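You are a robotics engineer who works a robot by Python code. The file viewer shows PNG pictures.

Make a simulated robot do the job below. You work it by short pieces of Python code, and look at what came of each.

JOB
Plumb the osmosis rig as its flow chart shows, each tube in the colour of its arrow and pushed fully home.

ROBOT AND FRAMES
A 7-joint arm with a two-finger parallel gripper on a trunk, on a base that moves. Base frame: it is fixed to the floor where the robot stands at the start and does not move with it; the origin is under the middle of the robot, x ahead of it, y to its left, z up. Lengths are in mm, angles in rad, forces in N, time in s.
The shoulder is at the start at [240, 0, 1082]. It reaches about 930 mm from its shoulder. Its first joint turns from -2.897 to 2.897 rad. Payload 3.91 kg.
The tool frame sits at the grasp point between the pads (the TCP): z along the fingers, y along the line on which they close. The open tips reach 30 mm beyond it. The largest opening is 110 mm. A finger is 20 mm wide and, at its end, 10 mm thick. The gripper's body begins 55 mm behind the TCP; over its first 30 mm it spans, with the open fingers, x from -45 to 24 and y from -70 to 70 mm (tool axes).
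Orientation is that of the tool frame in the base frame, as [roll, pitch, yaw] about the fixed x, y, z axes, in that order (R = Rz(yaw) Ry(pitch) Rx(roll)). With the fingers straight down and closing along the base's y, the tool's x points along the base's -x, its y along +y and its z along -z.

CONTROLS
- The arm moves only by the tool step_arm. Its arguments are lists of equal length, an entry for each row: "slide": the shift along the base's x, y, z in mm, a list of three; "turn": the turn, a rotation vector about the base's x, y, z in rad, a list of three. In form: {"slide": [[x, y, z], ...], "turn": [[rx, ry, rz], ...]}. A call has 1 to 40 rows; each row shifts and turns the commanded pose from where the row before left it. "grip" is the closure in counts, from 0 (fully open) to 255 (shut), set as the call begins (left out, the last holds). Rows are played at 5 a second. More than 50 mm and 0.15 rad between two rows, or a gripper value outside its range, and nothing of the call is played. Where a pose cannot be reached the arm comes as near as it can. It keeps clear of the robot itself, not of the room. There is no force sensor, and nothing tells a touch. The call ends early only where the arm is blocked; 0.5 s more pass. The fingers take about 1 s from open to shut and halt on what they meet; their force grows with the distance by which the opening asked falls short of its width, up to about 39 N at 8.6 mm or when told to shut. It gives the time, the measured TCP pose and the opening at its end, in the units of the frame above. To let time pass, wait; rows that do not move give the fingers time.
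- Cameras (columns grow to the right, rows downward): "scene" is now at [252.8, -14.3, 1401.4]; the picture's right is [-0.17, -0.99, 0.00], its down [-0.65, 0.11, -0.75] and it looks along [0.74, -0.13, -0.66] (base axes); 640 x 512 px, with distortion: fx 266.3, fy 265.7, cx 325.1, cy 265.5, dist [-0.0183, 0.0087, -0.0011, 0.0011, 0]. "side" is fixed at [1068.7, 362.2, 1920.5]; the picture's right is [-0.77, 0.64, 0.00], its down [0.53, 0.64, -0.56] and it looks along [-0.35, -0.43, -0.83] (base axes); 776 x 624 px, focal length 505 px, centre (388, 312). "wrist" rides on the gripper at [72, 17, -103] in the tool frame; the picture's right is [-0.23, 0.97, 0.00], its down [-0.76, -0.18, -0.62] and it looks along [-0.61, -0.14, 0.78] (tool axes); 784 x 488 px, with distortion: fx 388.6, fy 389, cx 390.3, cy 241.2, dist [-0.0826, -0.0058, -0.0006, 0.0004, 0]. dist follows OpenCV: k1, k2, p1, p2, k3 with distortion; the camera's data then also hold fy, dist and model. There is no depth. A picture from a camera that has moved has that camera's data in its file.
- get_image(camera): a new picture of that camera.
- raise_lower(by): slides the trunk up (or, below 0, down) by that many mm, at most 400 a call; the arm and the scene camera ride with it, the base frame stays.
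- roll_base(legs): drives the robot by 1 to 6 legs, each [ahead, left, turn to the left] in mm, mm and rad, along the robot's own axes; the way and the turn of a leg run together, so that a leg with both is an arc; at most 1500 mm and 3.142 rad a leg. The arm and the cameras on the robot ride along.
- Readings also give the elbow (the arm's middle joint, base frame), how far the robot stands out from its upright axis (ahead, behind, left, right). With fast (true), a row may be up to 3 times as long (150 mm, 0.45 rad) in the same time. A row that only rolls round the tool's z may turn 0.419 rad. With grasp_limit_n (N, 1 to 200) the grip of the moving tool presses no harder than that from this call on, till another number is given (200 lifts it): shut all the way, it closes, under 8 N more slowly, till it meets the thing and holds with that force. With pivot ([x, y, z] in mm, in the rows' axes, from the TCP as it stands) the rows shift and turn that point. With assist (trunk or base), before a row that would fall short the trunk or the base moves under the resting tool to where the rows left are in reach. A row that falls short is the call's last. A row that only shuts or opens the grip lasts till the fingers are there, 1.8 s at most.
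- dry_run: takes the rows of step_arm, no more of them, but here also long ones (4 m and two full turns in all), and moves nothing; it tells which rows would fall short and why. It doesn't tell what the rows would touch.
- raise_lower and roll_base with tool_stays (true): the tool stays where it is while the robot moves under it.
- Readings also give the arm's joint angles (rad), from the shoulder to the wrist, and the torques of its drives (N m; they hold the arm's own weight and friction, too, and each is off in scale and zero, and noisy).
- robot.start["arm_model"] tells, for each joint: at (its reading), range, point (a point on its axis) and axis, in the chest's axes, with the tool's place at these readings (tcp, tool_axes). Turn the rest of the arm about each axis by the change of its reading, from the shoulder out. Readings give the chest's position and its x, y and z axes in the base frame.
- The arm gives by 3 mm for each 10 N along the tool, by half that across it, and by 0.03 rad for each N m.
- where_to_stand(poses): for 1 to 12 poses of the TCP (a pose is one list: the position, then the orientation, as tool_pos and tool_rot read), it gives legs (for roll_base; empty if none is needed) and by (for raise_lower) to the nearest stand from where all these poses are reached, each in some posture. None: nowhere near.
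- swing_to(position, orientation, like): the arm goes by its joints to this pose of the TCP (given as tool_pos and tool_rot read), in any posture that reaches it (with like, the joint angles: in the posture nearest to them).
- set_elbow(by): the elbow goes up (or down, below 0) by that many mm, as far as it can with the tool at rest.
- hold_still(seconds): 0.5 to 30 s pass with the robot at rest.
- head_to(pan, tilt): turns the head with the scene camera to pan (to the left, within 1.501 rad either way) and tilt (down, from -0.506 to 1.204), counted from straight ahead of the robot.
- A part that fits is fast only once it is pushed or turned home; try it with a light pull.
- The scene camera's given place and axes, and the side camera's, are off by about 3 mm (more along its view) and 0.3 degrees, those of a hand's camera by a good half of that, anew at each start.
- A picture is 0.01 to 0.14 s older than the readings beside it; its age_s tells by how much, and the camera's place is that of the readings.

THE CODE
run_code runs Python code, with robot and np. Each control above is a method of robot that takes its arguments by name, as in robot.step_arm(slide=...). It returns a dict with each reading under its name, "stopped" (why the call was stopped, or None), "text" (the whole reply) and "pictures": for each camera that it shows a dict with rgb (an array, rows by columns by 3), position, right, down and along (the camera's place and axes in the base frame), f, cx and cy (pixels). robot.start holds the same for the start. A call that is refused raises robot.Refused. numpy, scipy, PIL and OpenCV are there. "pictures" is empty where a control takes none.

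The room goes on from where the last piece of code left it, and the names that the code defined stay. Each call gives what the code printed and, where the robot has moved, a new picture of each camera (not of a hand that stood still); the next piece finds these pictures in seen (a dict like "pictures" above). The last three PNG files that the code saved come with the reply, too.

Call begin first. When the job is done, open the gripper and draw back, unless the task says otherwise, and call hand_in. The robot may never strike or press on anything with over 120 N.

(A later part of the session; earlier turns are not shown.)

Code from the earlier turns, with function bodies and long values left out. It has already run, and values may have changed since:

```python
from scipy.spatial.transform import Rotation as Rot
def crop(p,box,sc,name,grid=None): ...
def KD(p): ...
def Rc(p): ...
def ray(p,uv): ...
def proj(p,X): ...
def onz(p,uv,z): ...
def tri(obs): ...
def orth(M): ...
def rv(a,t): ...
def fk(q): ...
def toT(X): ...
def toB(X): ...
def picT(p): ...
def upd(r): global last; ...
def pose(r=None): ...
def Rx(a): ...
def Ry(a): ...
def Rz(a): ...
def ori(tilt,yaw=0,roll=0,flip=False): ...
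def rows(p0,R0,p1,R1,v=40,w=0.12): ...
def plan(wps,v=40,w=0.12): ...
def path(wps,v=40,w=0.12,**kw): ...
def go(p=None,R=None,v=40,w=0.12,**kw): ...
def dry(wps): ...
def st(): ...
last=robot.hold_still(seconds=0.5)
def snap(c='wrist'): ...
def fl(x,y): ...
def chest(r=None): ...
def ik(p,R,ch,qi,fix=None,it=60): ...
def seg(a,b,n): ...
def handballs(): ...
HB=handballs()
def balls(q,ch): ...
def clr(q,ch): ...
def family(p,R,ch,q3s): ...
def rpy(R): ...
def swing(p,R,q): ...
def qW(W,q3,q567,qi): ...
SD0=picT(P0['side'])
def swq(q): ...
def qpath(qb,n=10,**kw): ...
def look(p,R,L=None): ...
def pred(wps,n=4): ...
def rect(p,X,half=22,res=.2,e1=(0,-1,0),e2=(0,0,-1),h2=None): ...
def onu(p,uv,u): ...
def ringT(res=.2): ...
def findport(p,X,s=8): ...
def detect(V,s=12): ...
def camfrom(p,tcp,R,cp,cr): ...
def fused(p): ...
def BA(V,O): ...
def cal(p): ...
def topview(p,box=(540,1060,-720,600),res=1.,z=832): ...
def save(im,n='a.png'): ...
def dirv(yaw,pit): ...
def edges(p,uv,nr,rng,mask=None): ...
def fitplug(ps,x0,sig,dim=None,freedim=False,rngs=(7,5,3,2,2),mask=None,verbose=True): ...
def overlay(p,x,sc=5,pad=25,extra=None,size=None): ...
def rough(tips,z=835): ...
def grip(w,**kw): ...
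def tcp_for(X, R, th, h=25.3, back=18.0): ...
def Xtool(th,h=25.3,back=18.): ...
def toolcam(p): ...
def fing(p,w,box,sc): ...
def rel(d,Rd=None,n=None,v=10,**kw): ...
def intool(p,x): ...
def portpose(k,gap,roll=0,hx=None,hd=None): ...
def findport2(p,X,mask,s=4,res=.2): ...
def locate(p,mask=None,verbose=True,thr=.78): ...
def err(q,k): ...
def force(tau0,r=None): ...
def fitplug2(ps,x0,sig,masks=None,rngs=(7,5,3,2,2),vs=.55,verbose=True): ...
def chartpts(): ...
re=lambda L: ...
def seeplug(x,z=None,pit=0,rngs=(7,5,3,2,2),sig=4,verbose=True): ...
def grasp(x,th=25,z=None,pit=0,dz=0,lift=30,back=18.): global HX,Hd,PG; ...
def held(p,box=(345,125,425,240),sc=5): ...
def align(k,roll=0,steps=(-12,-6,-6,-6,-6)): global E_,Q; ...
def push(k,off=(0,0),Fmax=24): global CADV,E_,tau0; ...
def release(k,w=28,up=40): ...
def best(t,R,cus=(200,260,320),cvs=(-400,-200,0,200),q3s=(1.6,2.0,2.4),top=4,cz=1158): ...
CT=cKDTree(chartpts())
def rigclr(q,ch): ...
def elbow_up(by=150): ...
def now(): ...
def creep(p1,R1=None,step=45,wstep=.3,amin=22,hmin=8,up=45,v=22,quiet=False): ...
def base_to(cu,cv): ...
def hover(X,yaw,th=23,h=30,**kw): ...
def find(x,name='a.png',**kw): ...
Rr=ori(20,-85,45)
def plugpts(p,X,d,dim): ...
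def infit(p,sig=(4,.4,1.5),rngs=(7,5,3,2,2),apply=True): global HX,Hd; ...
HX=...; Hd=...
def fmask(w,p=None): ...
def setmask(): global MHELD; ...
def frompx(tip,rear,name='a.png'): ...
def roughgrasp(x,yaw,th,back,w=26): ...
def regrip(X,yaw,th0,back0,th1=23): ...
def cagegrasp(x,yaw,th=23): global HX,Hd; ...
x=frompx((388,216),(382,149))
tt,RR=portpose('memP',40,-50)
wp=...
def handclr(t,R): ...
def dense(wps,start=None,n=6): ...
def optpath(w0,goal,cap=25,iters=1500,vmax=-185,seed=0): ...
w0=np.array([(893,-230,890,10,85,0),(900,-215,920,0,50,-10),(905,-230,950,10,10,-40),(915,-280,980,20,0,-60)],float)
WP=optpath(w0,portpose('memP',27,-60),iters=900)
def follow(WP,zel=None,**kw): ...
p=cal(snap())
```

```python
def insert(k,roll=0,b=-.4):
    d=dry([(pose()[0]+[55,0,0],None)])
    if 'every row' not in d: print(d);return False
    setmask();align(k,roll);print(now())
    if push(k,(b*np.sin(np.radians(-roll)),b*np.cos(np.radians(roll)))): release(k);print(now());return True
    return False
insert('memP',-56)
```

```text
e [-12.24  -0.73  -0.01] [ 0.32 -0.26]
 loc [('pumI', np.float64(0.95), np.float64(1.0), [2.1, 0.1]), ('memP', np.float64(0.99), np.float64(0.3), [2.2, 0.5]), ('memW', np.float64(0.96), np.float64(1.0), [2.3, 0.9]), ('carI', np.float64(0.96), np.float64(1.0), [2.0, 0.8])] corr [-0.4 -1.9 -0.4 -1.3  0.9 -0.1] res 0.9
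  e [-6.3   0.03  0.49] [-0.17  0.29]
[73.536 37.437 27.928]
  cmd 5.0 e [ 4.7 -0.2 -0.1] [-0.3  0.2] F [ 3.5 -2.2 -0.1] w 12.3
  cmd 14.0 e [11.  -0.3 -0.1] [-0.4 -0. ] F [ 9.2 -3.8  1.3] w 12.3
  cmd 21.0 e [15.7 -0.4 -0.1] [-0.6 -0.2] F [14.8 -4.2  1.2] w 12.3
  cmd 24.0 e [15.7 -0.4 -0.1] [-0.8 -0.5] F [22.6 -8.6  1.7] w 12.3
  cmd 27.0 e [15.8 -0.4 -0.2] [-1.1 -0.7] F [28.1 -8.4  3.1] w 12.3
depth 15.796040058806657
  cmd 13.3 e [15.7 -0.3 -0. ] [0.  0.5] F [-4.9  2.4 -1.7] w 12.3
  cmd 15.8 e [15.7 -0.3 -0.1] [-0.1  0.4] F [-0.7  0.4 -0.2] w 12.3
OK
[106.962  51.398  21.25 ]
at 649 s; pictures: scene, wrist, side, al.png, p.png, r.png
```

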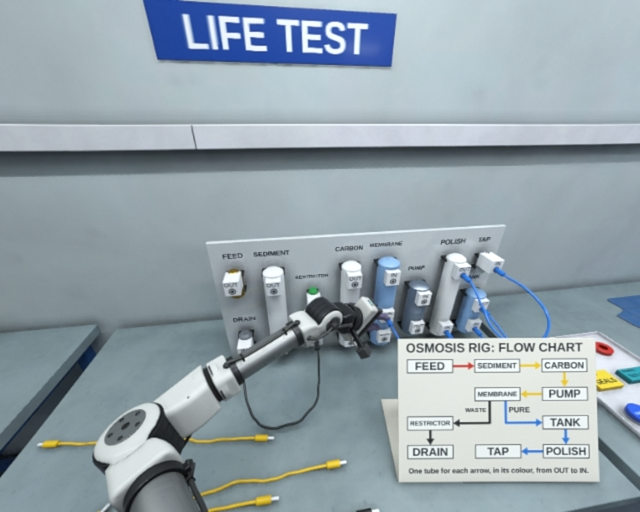

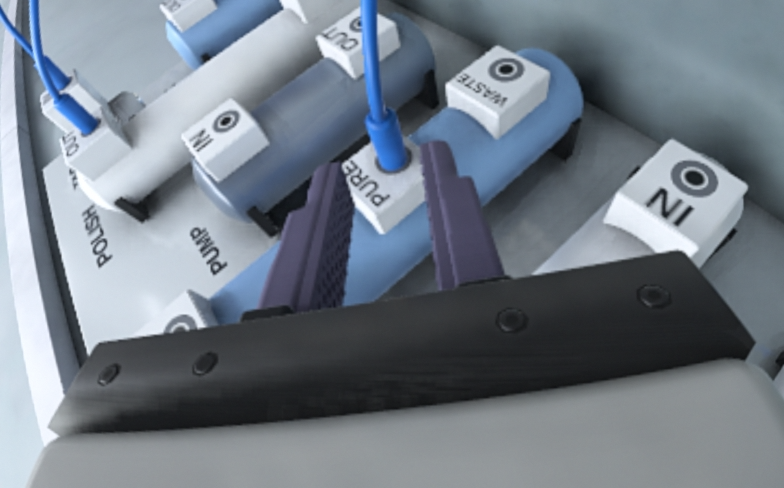

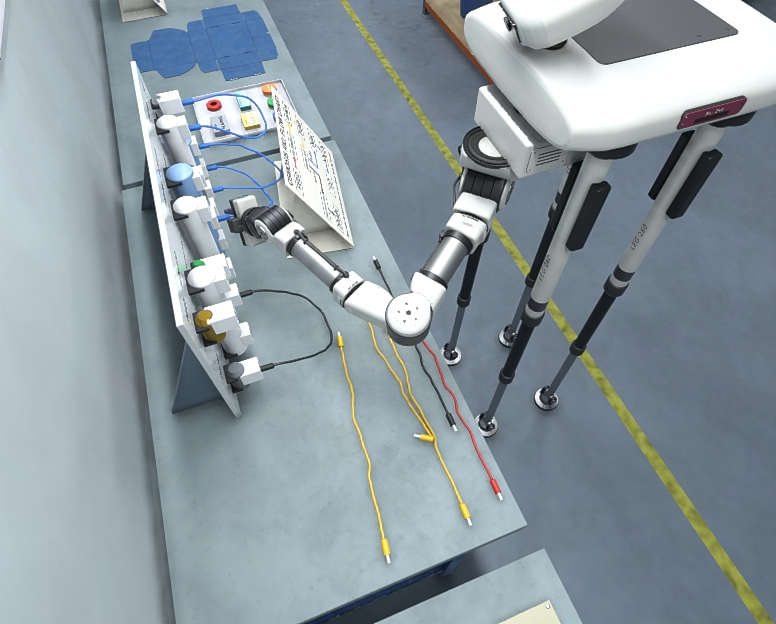

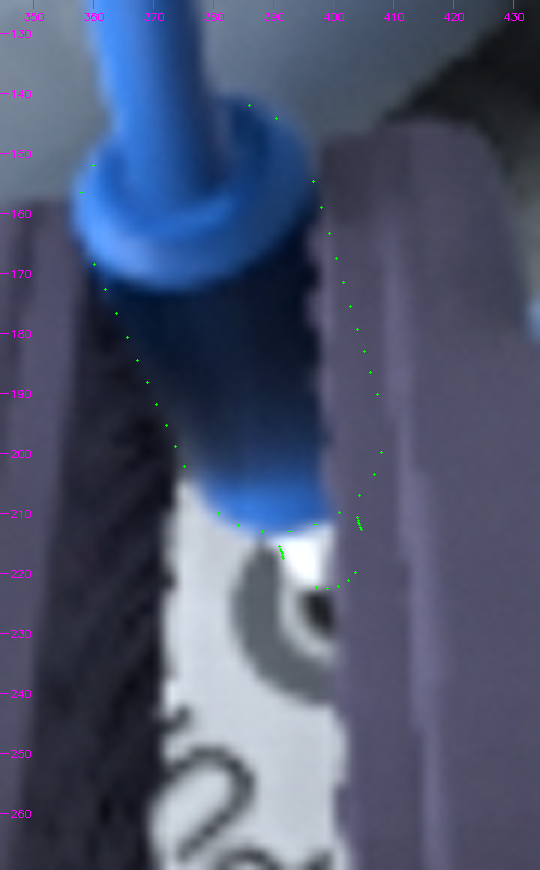

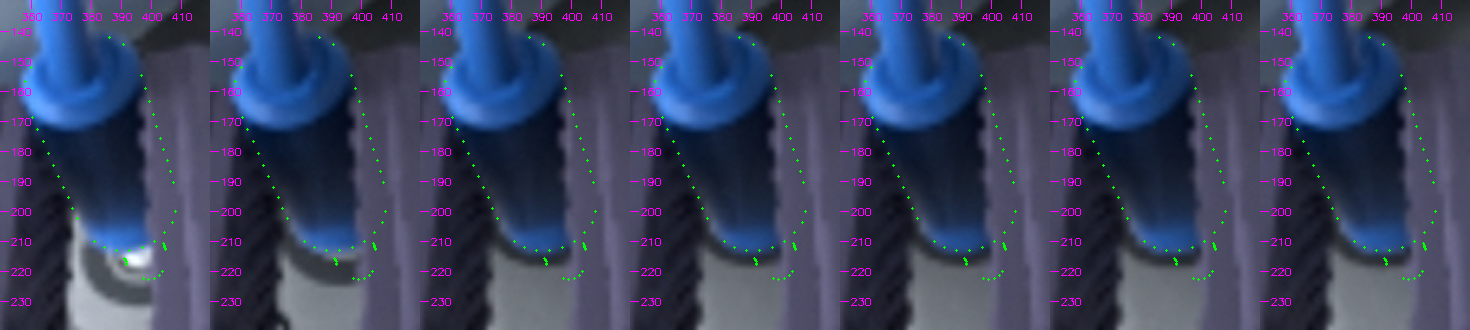

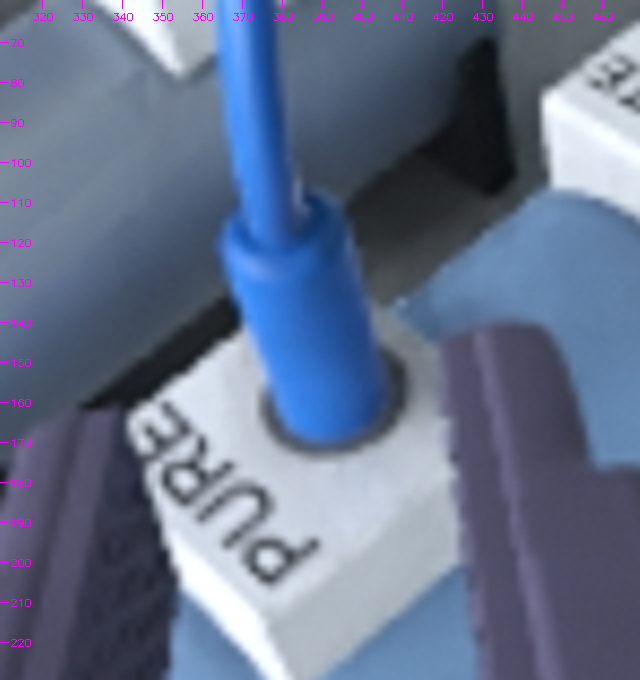

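```python
t,R=pose();creep(t-R[:,2]*50+[-5,0,0],R,up=0,quiet=True)
creep((880,-150,1100),ori(20,0,-25),up=0,quiet=True,step=60)
creep((870,-200,1230),ori(5,-60),up=0,quiet=True,step=70)
p=snap();save(p['rgb'],'b.png')
base_to(150,-20);upd(robot.hold_still(seconds=.5))
s=snap('side');save(crop(s,(140,70,360,380),3,None,20))
```

```text
t 658.8 tcp [ 732.  -181.2 1229.4] z [ 0.042 -0.075 -0.996] y [ 0.865  0.501 -0.002] w 28.3 
 q [-0.546, 1.932, 1.208, 1.552, -1.941, -1.833, -0.091] elbow [ 553.  123. 1299.] chest [ 154.  -21. 1159.]
at 659 s; pictures: scene, wrist, side, b.png, a.png
```

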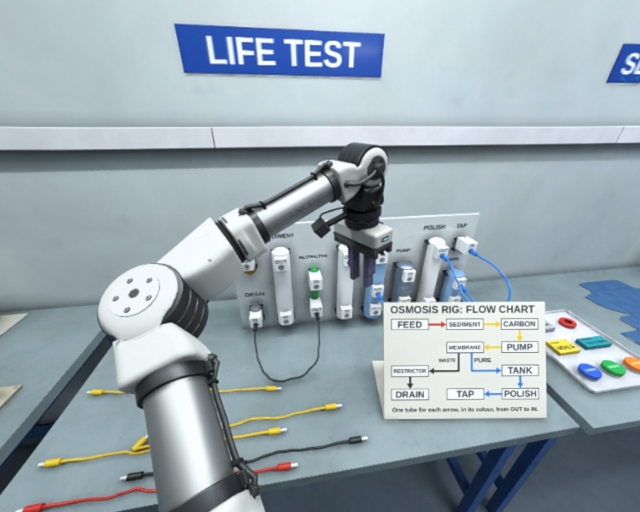

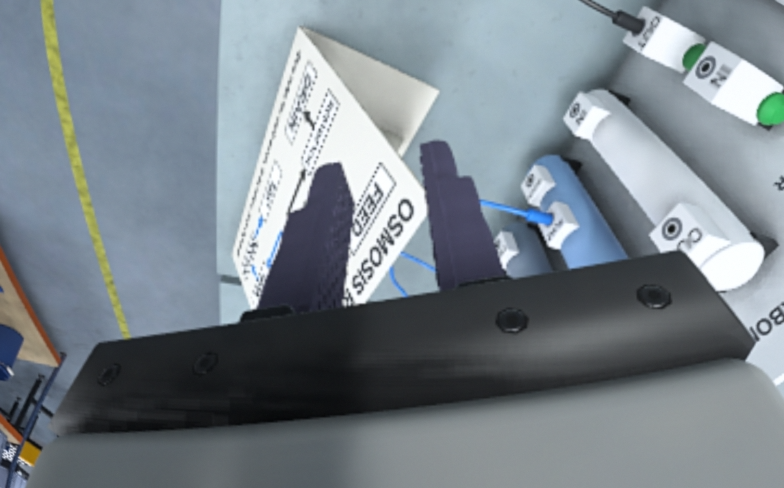

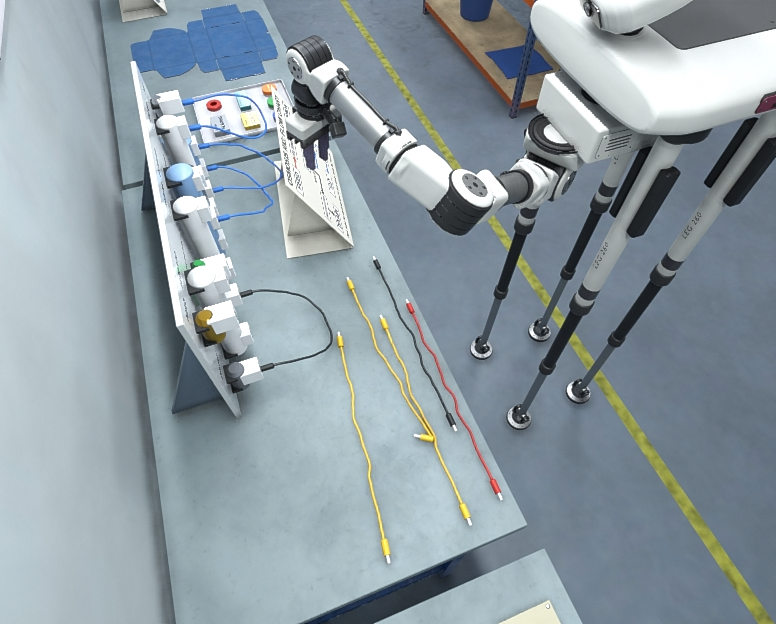

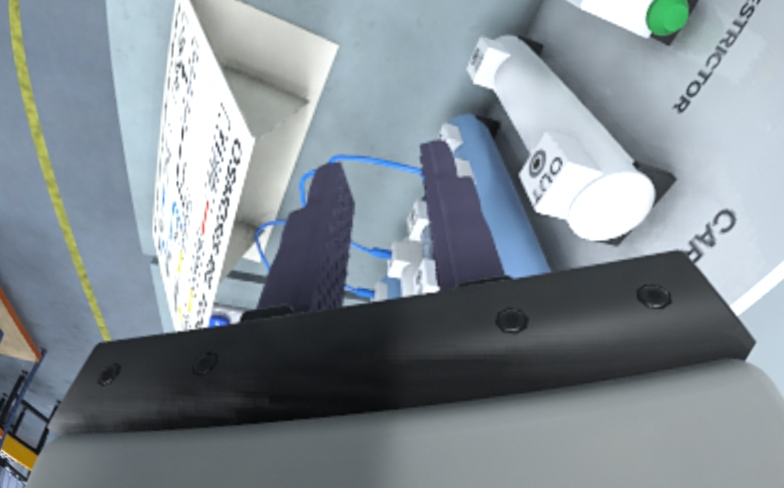

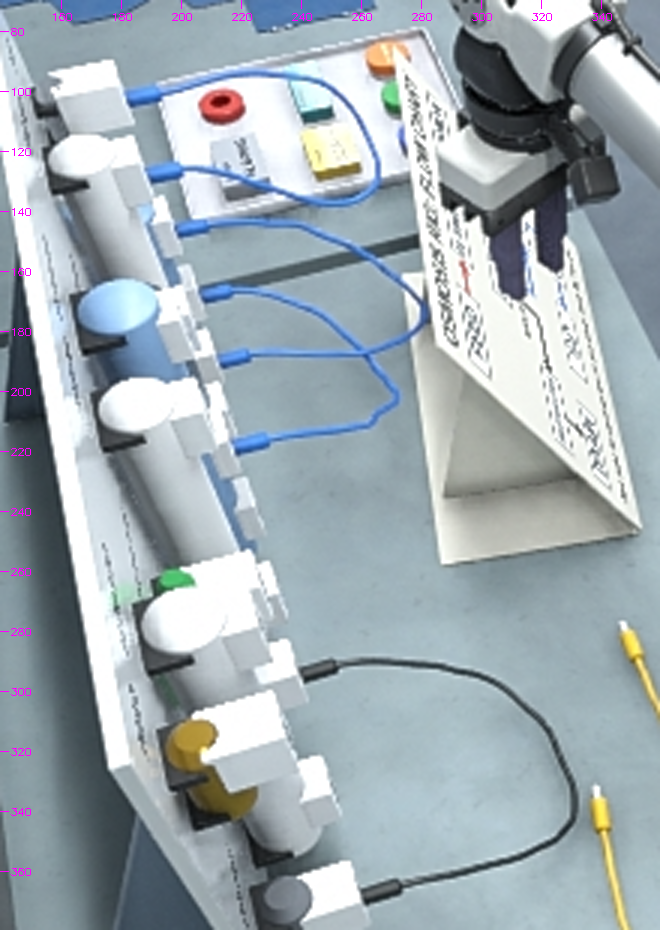

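```python
grip(26)
t,R=hover((704,-135),-90)
wp=[((720,-90,1150),ori(15,-85)),(t+[0,0,60],R),(t,R,15)]
if pred(wp).min()>20:
    path(wp);x=find((704,-135,-90))
```

```text
pred [ 720.  -90. 1150.] [-0.89  1.74  1.21  1.81 -1.95 -1.64  0.46] [299. 195.]
pred [ 704. -109.  942.] [-0.89  0.97  1.21  1.99 -1.36 -1.77  0.62] [205. 132.]
pred [ 704. -109.  882.] [-0.9   0.77  1.21  1.96 -1.17 -1.81  0.74] [191. 128.]
fit [ 704.1  -133.92  827.2   -90.07   -0.  ] +- [0.1 0.2 0.  0.3 0. ] med px 0.25
at 664 s; pictures: scene, wrist, side, a.png
```

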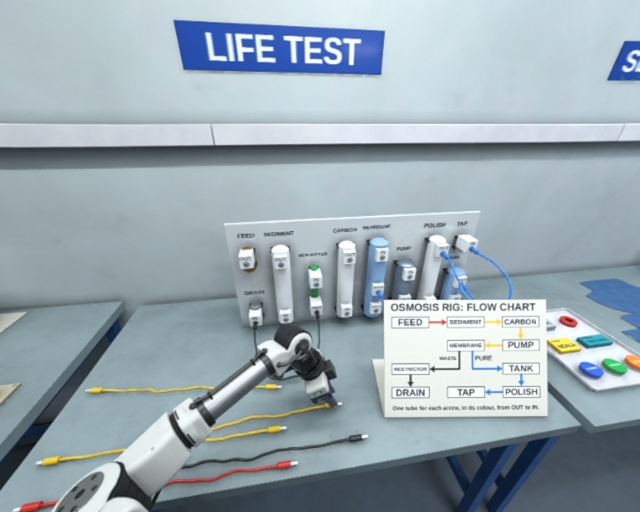

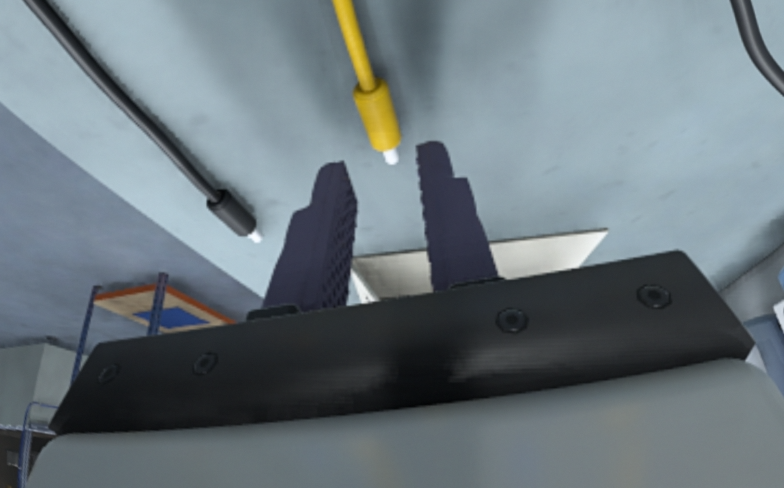

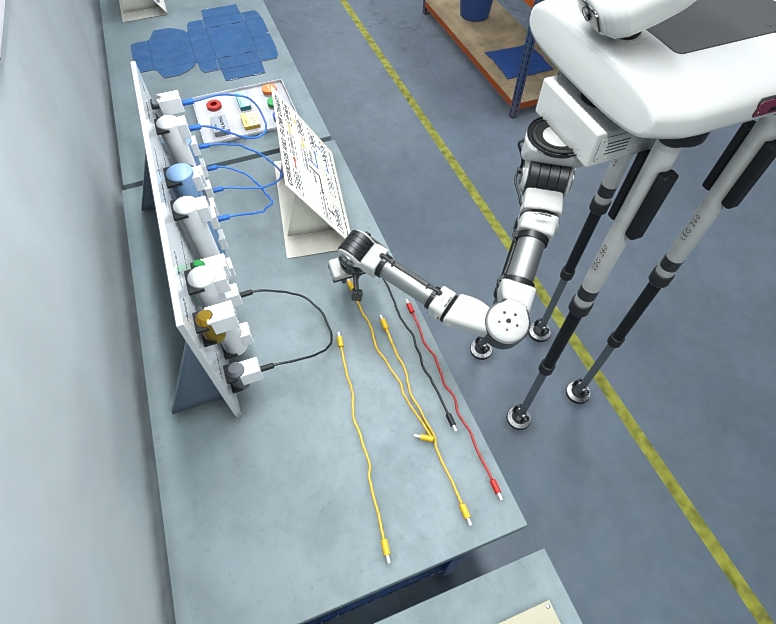

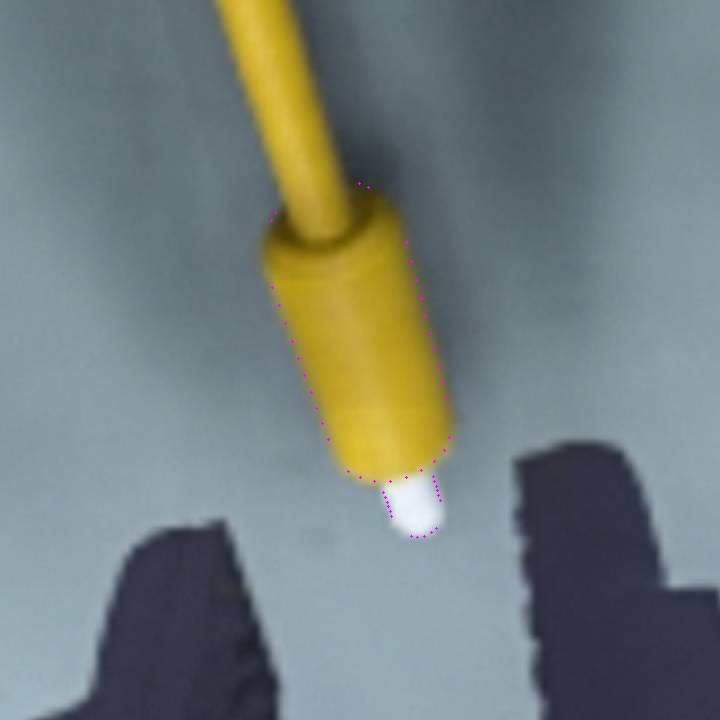

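```python
grasp(x,th=22.5,dz=-.3,lift=25);setmask()
for roll in(-10,0,10,20,30): print(roll,[np.round(handclr(*portpose('pumO',g,roll))) for g in(35,27,21)])
wp=[((704,-70,1000),ori(23,-90)),((710,-20,1200),ori(23,-88,25)),((720,-40,1385),Rr)]
print(dry(wp));path(wp,v=25);upd(robot.hold_still(seconds=1))
go((660,-80,1375),Rr,v=20)
base_to(290,-190);upd(robot.hold_still(seconds=2))
```

```text
fit [ 704.1  -133.91  827.2   -90.07   -0.  ] +- [0.1 0.2 0.  0.3 0. ] med px 0.23
fit [ 704.   -132.06  827.2   -90.32    0.  ] +- [0.1 0.2 0.  0.3 0. ] med px 0.2
fit [ 703.9  -133.28  827.2   -90.48    0.  ] +- [0.1 0.2 0.  0.3 0. ] med px 0.29
in tool [-13.731  -0.006  32.475] [-0.923 -0.001  0.386] tcp [ 704.256 -108.094  851.868]
width 12.1
-10 [array([ -1.,  27., 156.]), array([  6.,  19., 156.]), array([ 12.,  13., 156.])]
0 [array([  2.,  27., 166.]), array([ 10.,  19., 166.]), array([ 15.,  13., 166.])]
10 [array([  7.,  27., 156.]), array([ 15.,  19., 156.]), array([ 20.,  13., 156.])]
20 [array([ 14.,  27., 143.]), array([ 21.,  19., 143.]), array([ 26.,  13., 143.])]
30 [array([ 23.,  27., 129.]), array([ 30.,  19., 129.]), array([ 35.,  13., 129.])]
every row is in reach
t 677.7 tcp [ 797.1 -246.3 1374.3] z [ 0.692 -0.273 -0.668] y [0.706 0.065 0.705] w 12.1 
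 q [-1.056, 1.904, 0.654, 2.009, -1.714, -1.588, 0.461] elbow [ 573.   91. 1292.] chest [ 293. -188. 1152.]
at 680 s; pictures: scene, wrist, side, g.png
```

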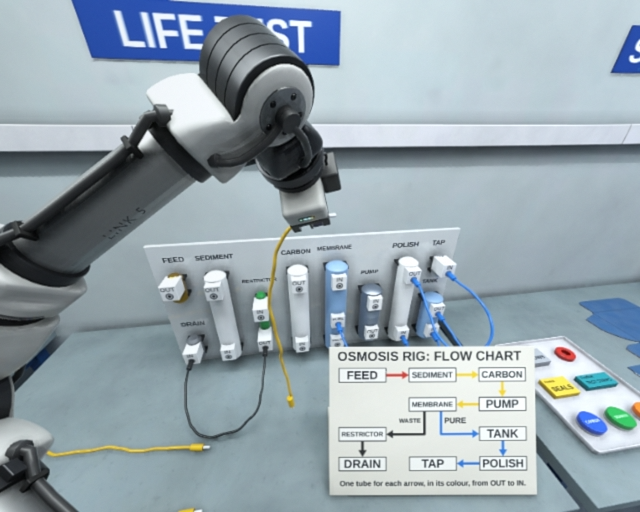

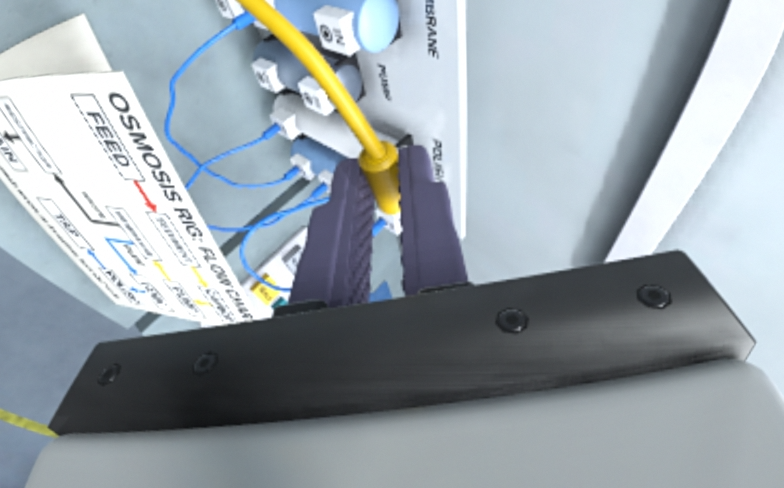

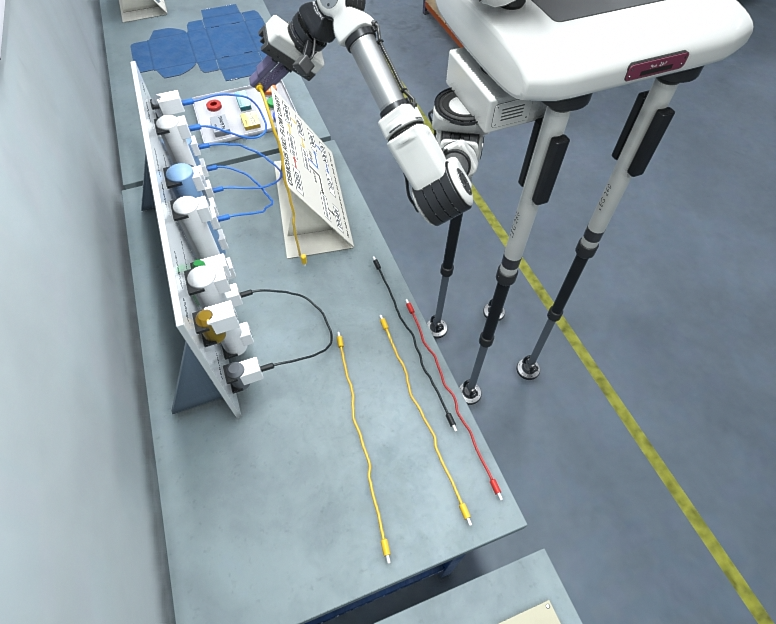

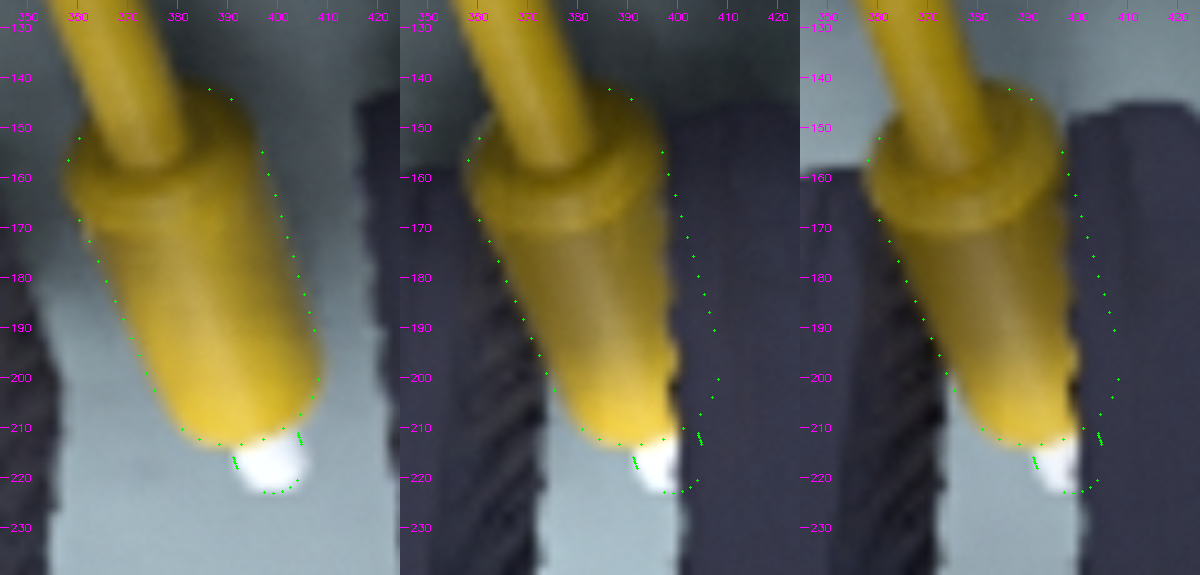

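```python
import inspect
st()
a=snap('scene'); b=snap('side')
save(a['rgb'],'a.png'); save(b['rgb'],'b.png')
```

```text
t 679.7 tcp [ 796.3 -243.9 1375.1] z [ 0.694 -0.275 -0.666] y [0.705 0.068 0.706] w 12.1 
 q [-1.058, 1.904, 0.654, 2.009, -1.714, -1.587, 0.461] elbow [ 573.   91. 1292.] chest [ 291. -188. 1151.]
at 682 s; pictures: a.png, b.png
```

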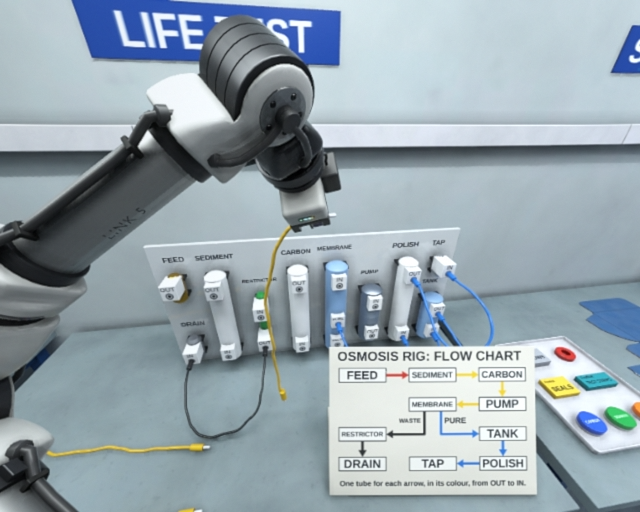

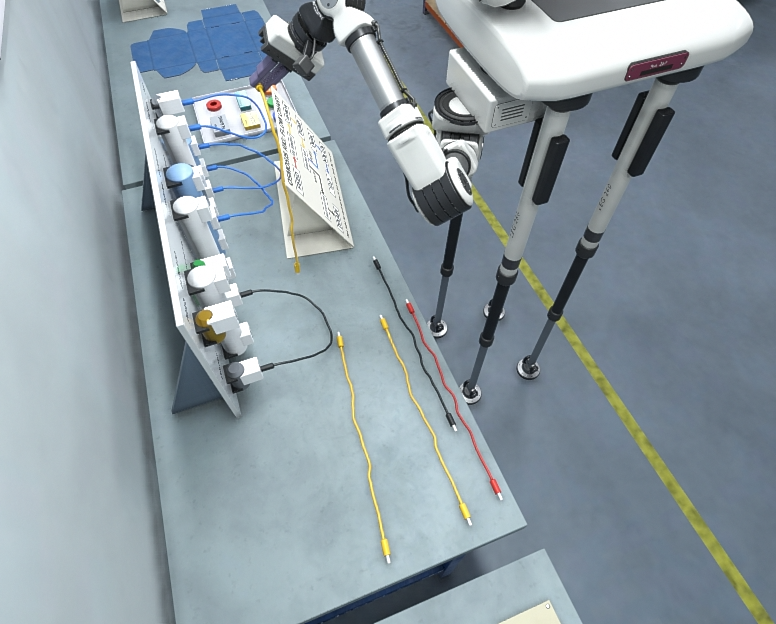

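```python
print(a.keys())
save(crop(a,(230,330,330,430),6,None,10),'a.png'); save(crop(b,(250,220,350,320),6,None,10),'b.png')
```

```text
dict_keys(['position', 'right', 'down', 'along', 'f', 'cx', 'cy', 'fy', 'dist', 'model', 'age_s', 'rgb', 'tcp', 'R'])
at 682 s; pictures: a.png, b.png
```

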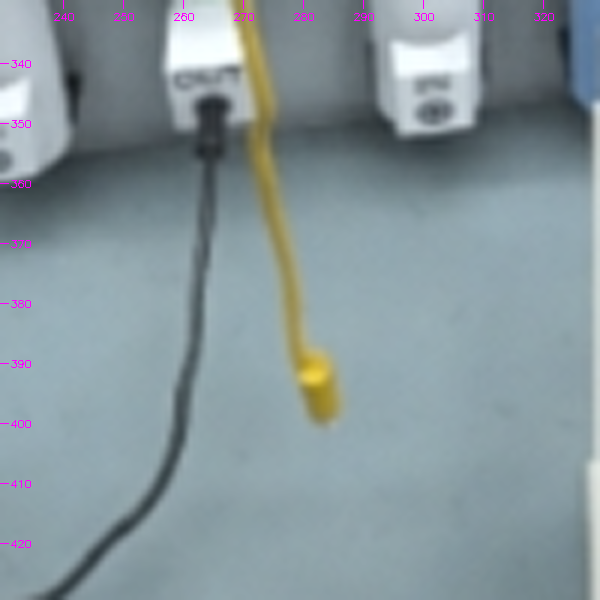

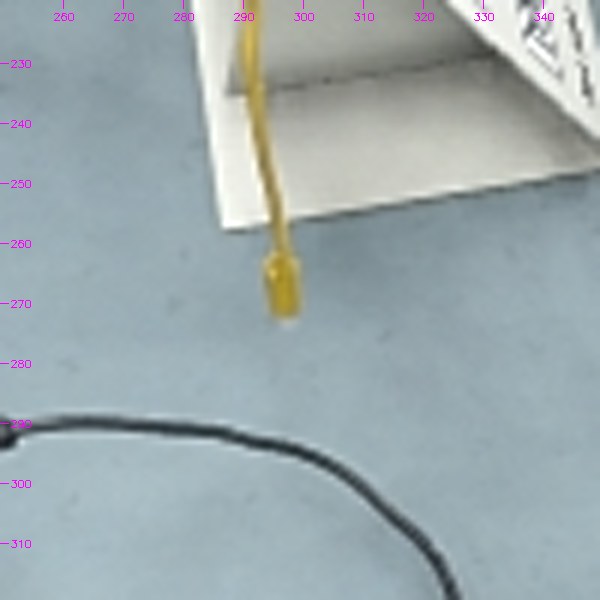

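```python
sc=picT(a) if abs(a['position'][1]-toT(a['position'])[1])>1e-6 else a
print(a['position'], chest()[0], b['position'], SD0['position'])
sd=dict(SD0); sd['rgb']=b['rgb']
print(tri([(a,(283,398)),(sd,(297,271))]))
print(tri([(picT(a),(283,398)),(sd,(297,271))]))
save(topview(sd,(540,1060,-560,300),.8,827),'a.png')
```

```text
[ 411.259 -201.083 1490.4  ] [ 290.875 -187.522 1151.3  ] [ 896.416  685.381 1920.5  ] [ 896.416  685.381 1920.5  ]
(array([ 828.475, -159.032,  901.789]), [array([-0.6,  1.1]), array([-0.9, -0.6])])
(array([ 790.406,   37.915, 1075.037]), [array([ 23.4, -28.3]), array([28.6, 11.5])])
at 682 s; pictures: a.png
```

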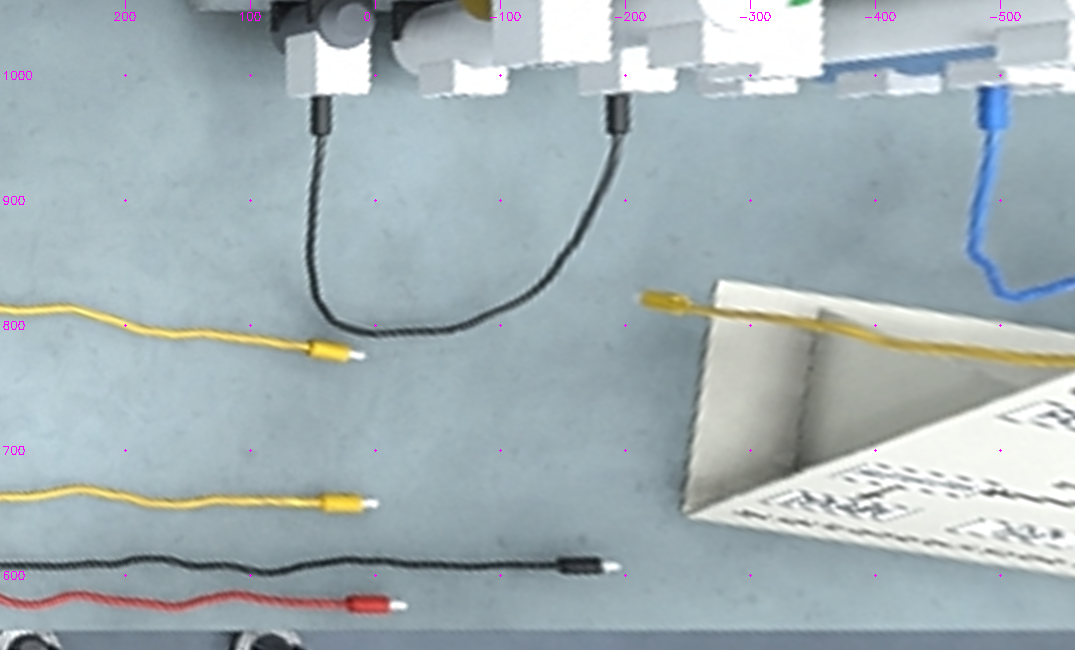

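```python
print(HX,Hd)
for roll in (0,10,20,30):
    print(roll,[np.round(handclr(*portpose('pumO',g,roll)),0) for g in (45,35,27,21)])
print(dry([((720,-145,1375),ori(20,-85,35)),((720,-145,1300),ori(20,-85,35)),((780,-230,1270),ori(20,-85,30)),((880,-290,1200),ori(20,-85,20))]))
pred([((720,-145,1375),ori(20,-85,35)),((720,-145,1300),ori(20,-85,35)),((780,-230,1270),ori(20,-85,30)),((880,-290,1200),ori(20,-85,20))])
g=portpose('pumO',30,20);print(g[0])
best(*g,cus=(260,310),cvs=(-300,-200,-100,0))
```

```text
[-13.731   0.     32.475] [-0.923  0.     0.386]
0 [array([ -7.,  37., 166.]), array([  2.,  27., 166.]), array([ 10.,  19., 166.]), array([ 15.,  13., 166.])]
10 [array([ -2.,  37., 156.]), array([  7.,  27., 156.]), array([ 15.,  19., 156.]), array([ 20.,  13., 156.])]
20 [array([  6.,  37., 143.]), array([ 14.,  27., 143.]), array([ 21.,  19., 143.]), array([ 26.,  13., 143.])]
30 [array([ 15.,  37., 129.]), array([ 23.,  27., 129.]), array([ 30.,  19., 129.]), array([ 35.,  13., 129.])]
every row is in reach
pred [ 720. -145. 1375.] [-1.78  2.11  0.65  2.   -2.38 -1.32  0.9 ] [333. 300.]
pred [ 720. -145. 1300.] [-1.54  1.8   0.65  2.21 -2.07 -1.46  0.66] [333. 290.]
pred [ 780. -230. 1270.] [-0.92  1.59  0.65  2.15 -1.69 -1.85  0.35] [309. 216.]
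pred [ 880. -290. 1200.] [-0.56  1.37  0.72  1.89 -1.37 -2.    0.44] [169. 130.]
[ 927.667 -441.691  943.453]
    [38. 18.] 310 -100 [ 0.13  1.83  2.    1.38 -1.47 -1.5  -1.42]
    [38. 18.] 310 -300 [-0.38  1.97  2.    1.86 -1.39 -1.34 -1.43]
    [38. 18.] 310 -100 [ 0.3   2.05  2.4   1.38 -1.81 -1.22 -1.4 ]
    [38. 18.] 260 -200 [ 0.08  2.09  2.4   1.49 -1.75 -1.12 -1.31]
at 685 s; pictures: scene, wrist, side
```

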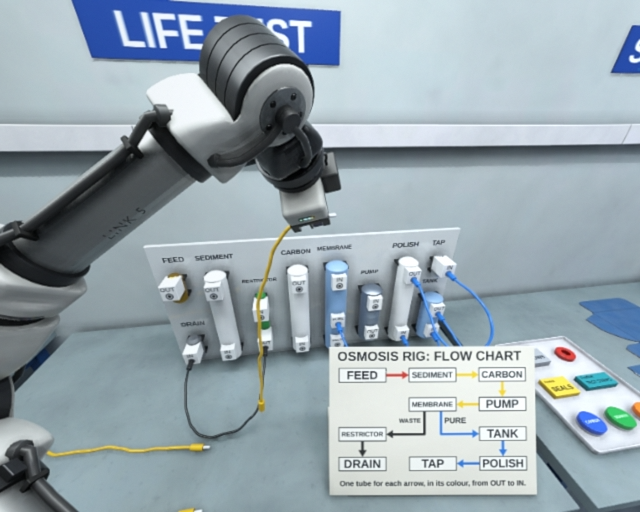

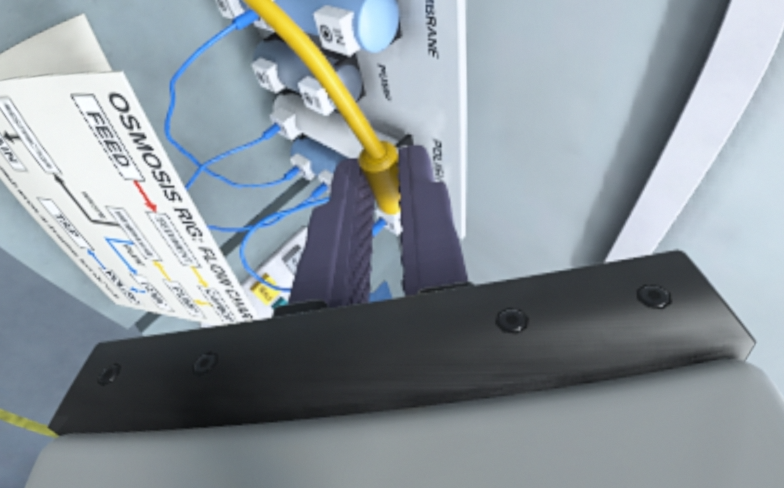

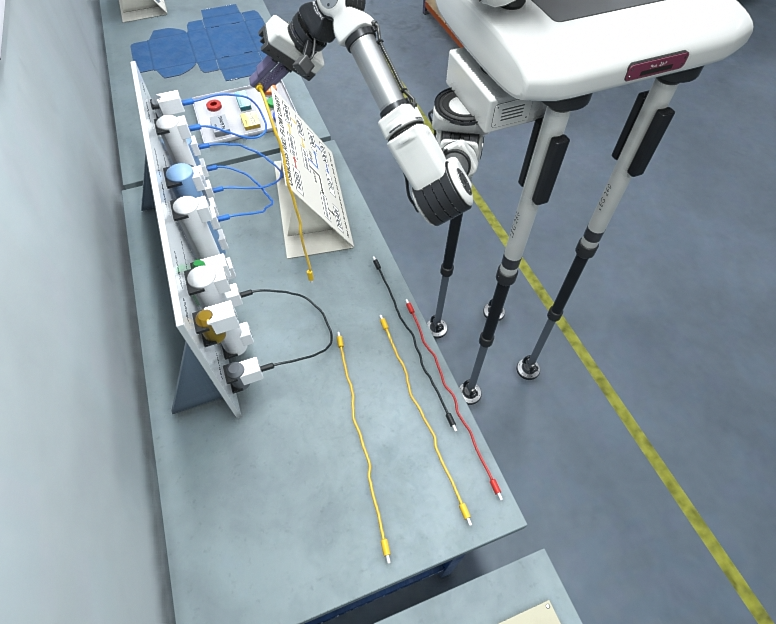

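```python
path([((745,-165,1368),ori(20,-85,38)),((745,-165,1325),ori(20,-85,38))],v=10,w=.08)
upd(robot.hold_still(seconds=2))
def look(box=(540,1060,-560,300),res=.8):
    a=snap('scene'); b=snap('side'); sd=dict(SD0); sd['rgb']=b['rgb']
    save(topview(sd,box,res,827),'a.png'); return a,sd
a,sd=look(); st()
```

```text
t 693.5 tcp [ 746.  -166.1 1325.9] z [ 0.604 -0.289 -0.743] y [0.787 0.068 0.614] w 12.1 
 q [-1.222, 1.703, 0.559, 2.138, -1.857, -1.709, 0.534] elbow [ 528.  137. 1228.] chest [ 291. -188. 1150.]
at 694 s; pictures: scene, wrist, side, a.png
```

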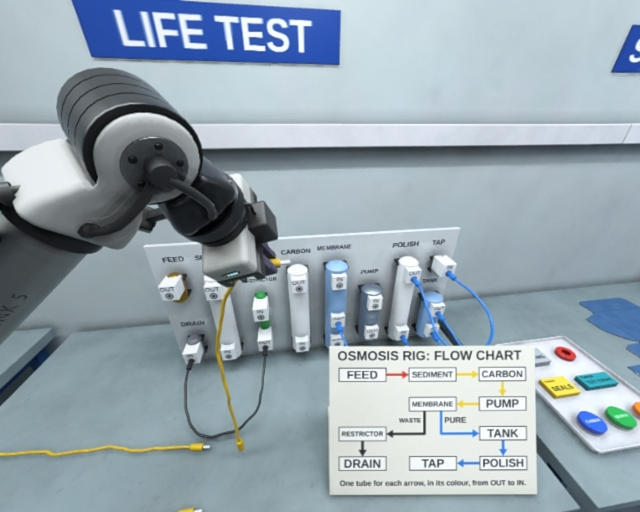

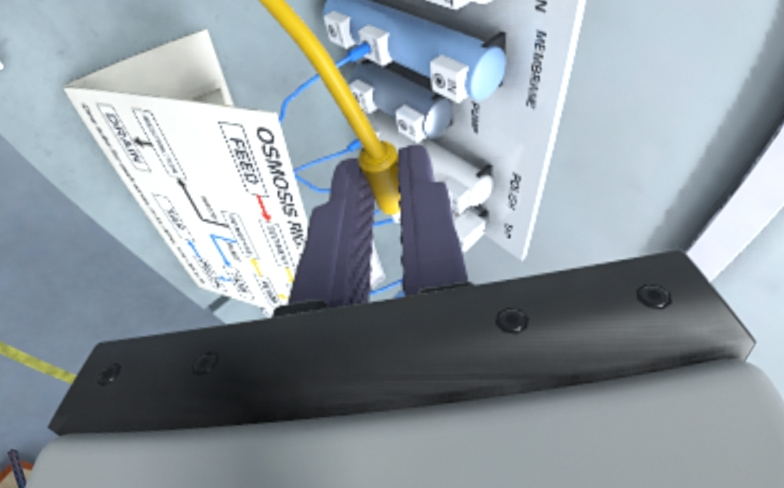

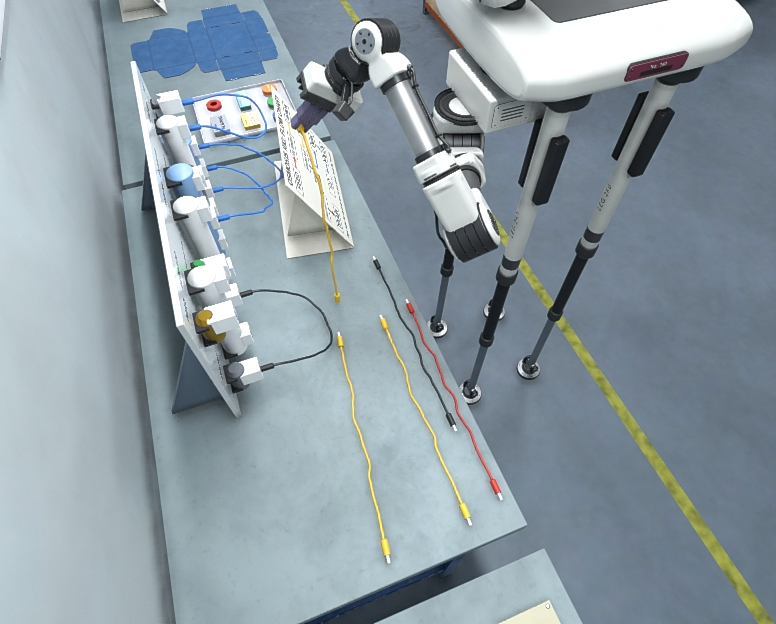

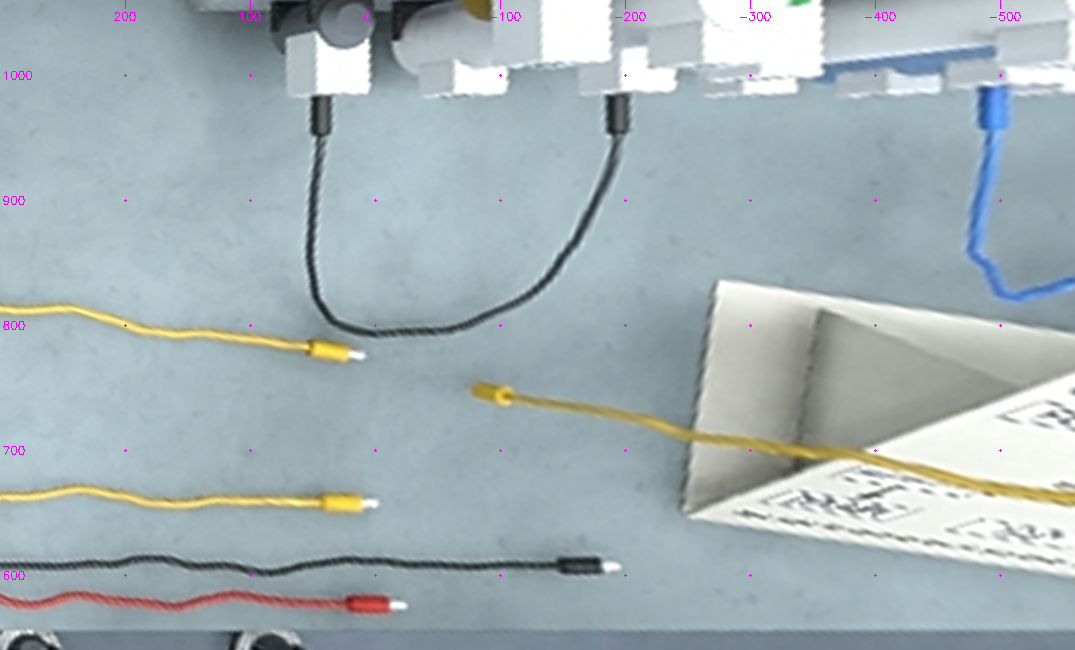

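```python
W=[((750,-195,1306),ori(20,-85,36)),((775,-265,1265),ori(20,-85,32)),((870,-320,1200),ori(20,-85,22))]
print(pred(W),dry(W)); print([np.round(handclr(*d)) for d in dense(W,n=2)])
path(W,v=12,w=.08); a,sd=look(); st(); print(now())
```

```text
pred [ 750. -195. 1306.] [-1.08  1.65  0.56  2.17 -1.78 -1.79  0.43] [329. 264.]
pred [ 775. -265. 1265.] [-0.74  1.52  0.6   2.19 -1.57 -1.98  0.26] [257. 206.]
pred [ 870. -320. 1200.] [-0.51  1.37  0.73  1.93 -1.33 -2.    0.39] [149. 127.]
[148.812 127.377] every row is in reach
[array([276., 223., 495.]), array([264., 221., 486.]), array([233., 209., 468.]), array([206., 198., 451.]), array([161., 152., 425.]), array([127., 107., 399.])]
t 698.4 tcp [ 868.5 -319.  1197.5] z [ 0.383 -0.32  -0.867] y [0.923 0.081 0.377] w 12.1 
 q [-0.815, 1.744, 1.072, 1.948, -1.674, -1.506, 0.349] elbow [ 655.   47. 1227.] chest [ 291. -188. 1150.]
[228.523 124.304 153.309]
at 698 s; pictures: scene, wrist, side, a.png
```

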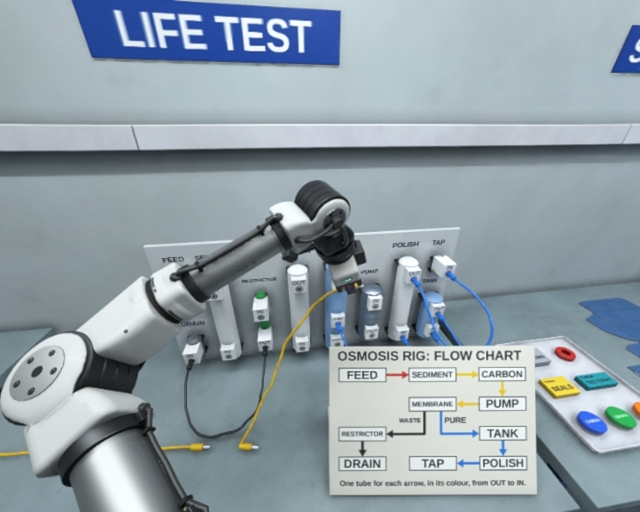

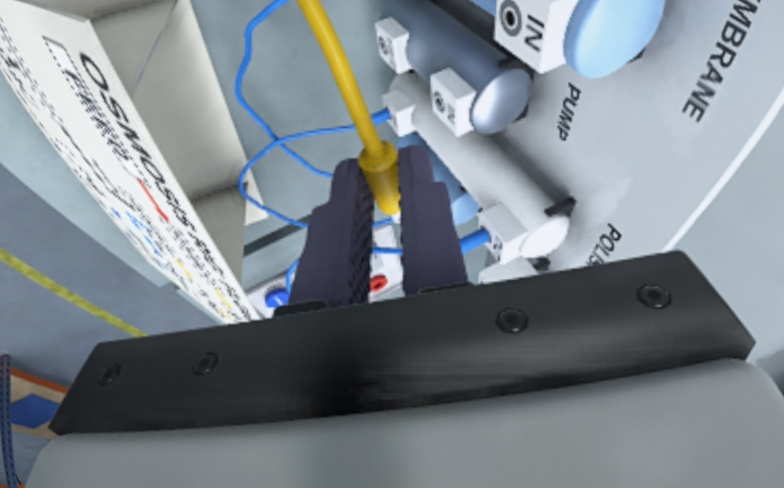

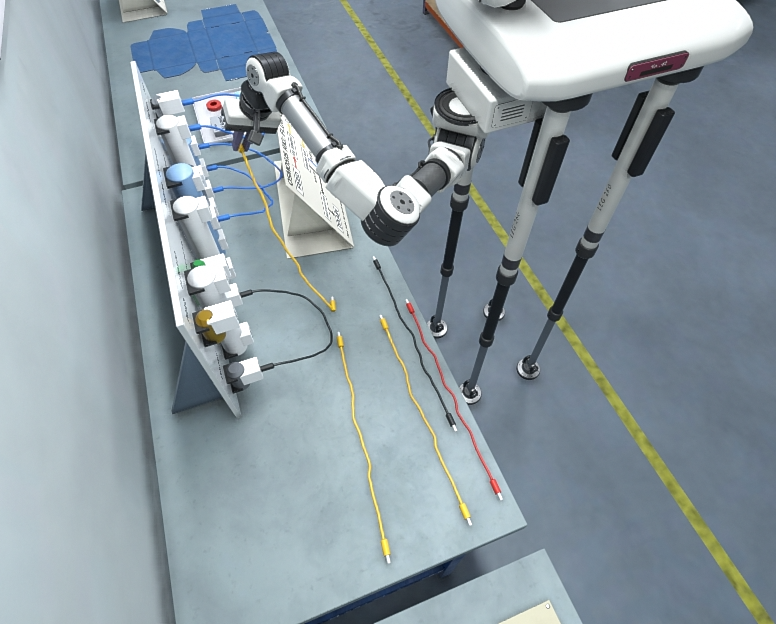

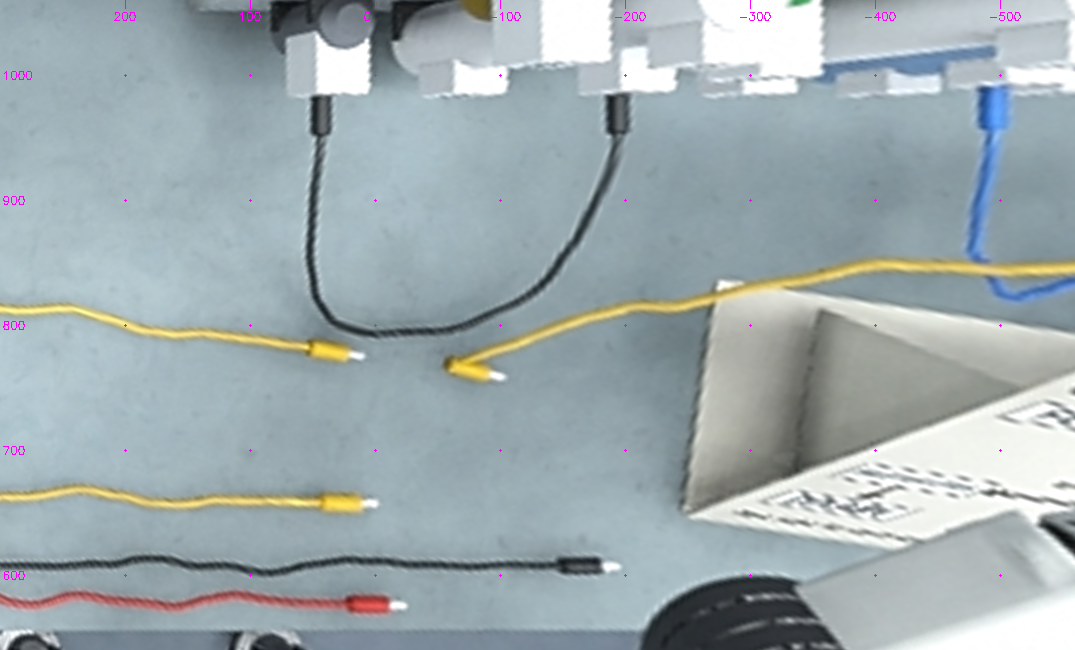

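```python
W=[((800,-230,1280),ori(20,-85,34)),((750,-160,1325),ori(20,-85,36)),((742,-140,1322),ori(20,-85,36))]
print(dry(W))
path(W,v=12,w=.08); upd(robot.hold_still(seconds=3)); 
go((742,-140,1309),v=4); a,sd=look((640,900,-300,100),.4); st()
save(crop(a,(180,390,280,490),6,None,10),'b.png')
```

```text
every row is in reach
t 708.5 tcp [ 741.3 -141.7 1310.4] z [ 0.578 -0.284 -0.765] y [0.808 0.069 0.585] w 12.1 
 q [-1.279, 1.662, 0.569, 2.143, -1.883, -1.723, 0.586] elbow [ 510.  146. 1207.] chest [ 291. -188. 1149.]
at 709 s; pictures: scene, wrist, side, a.png, b.png
```

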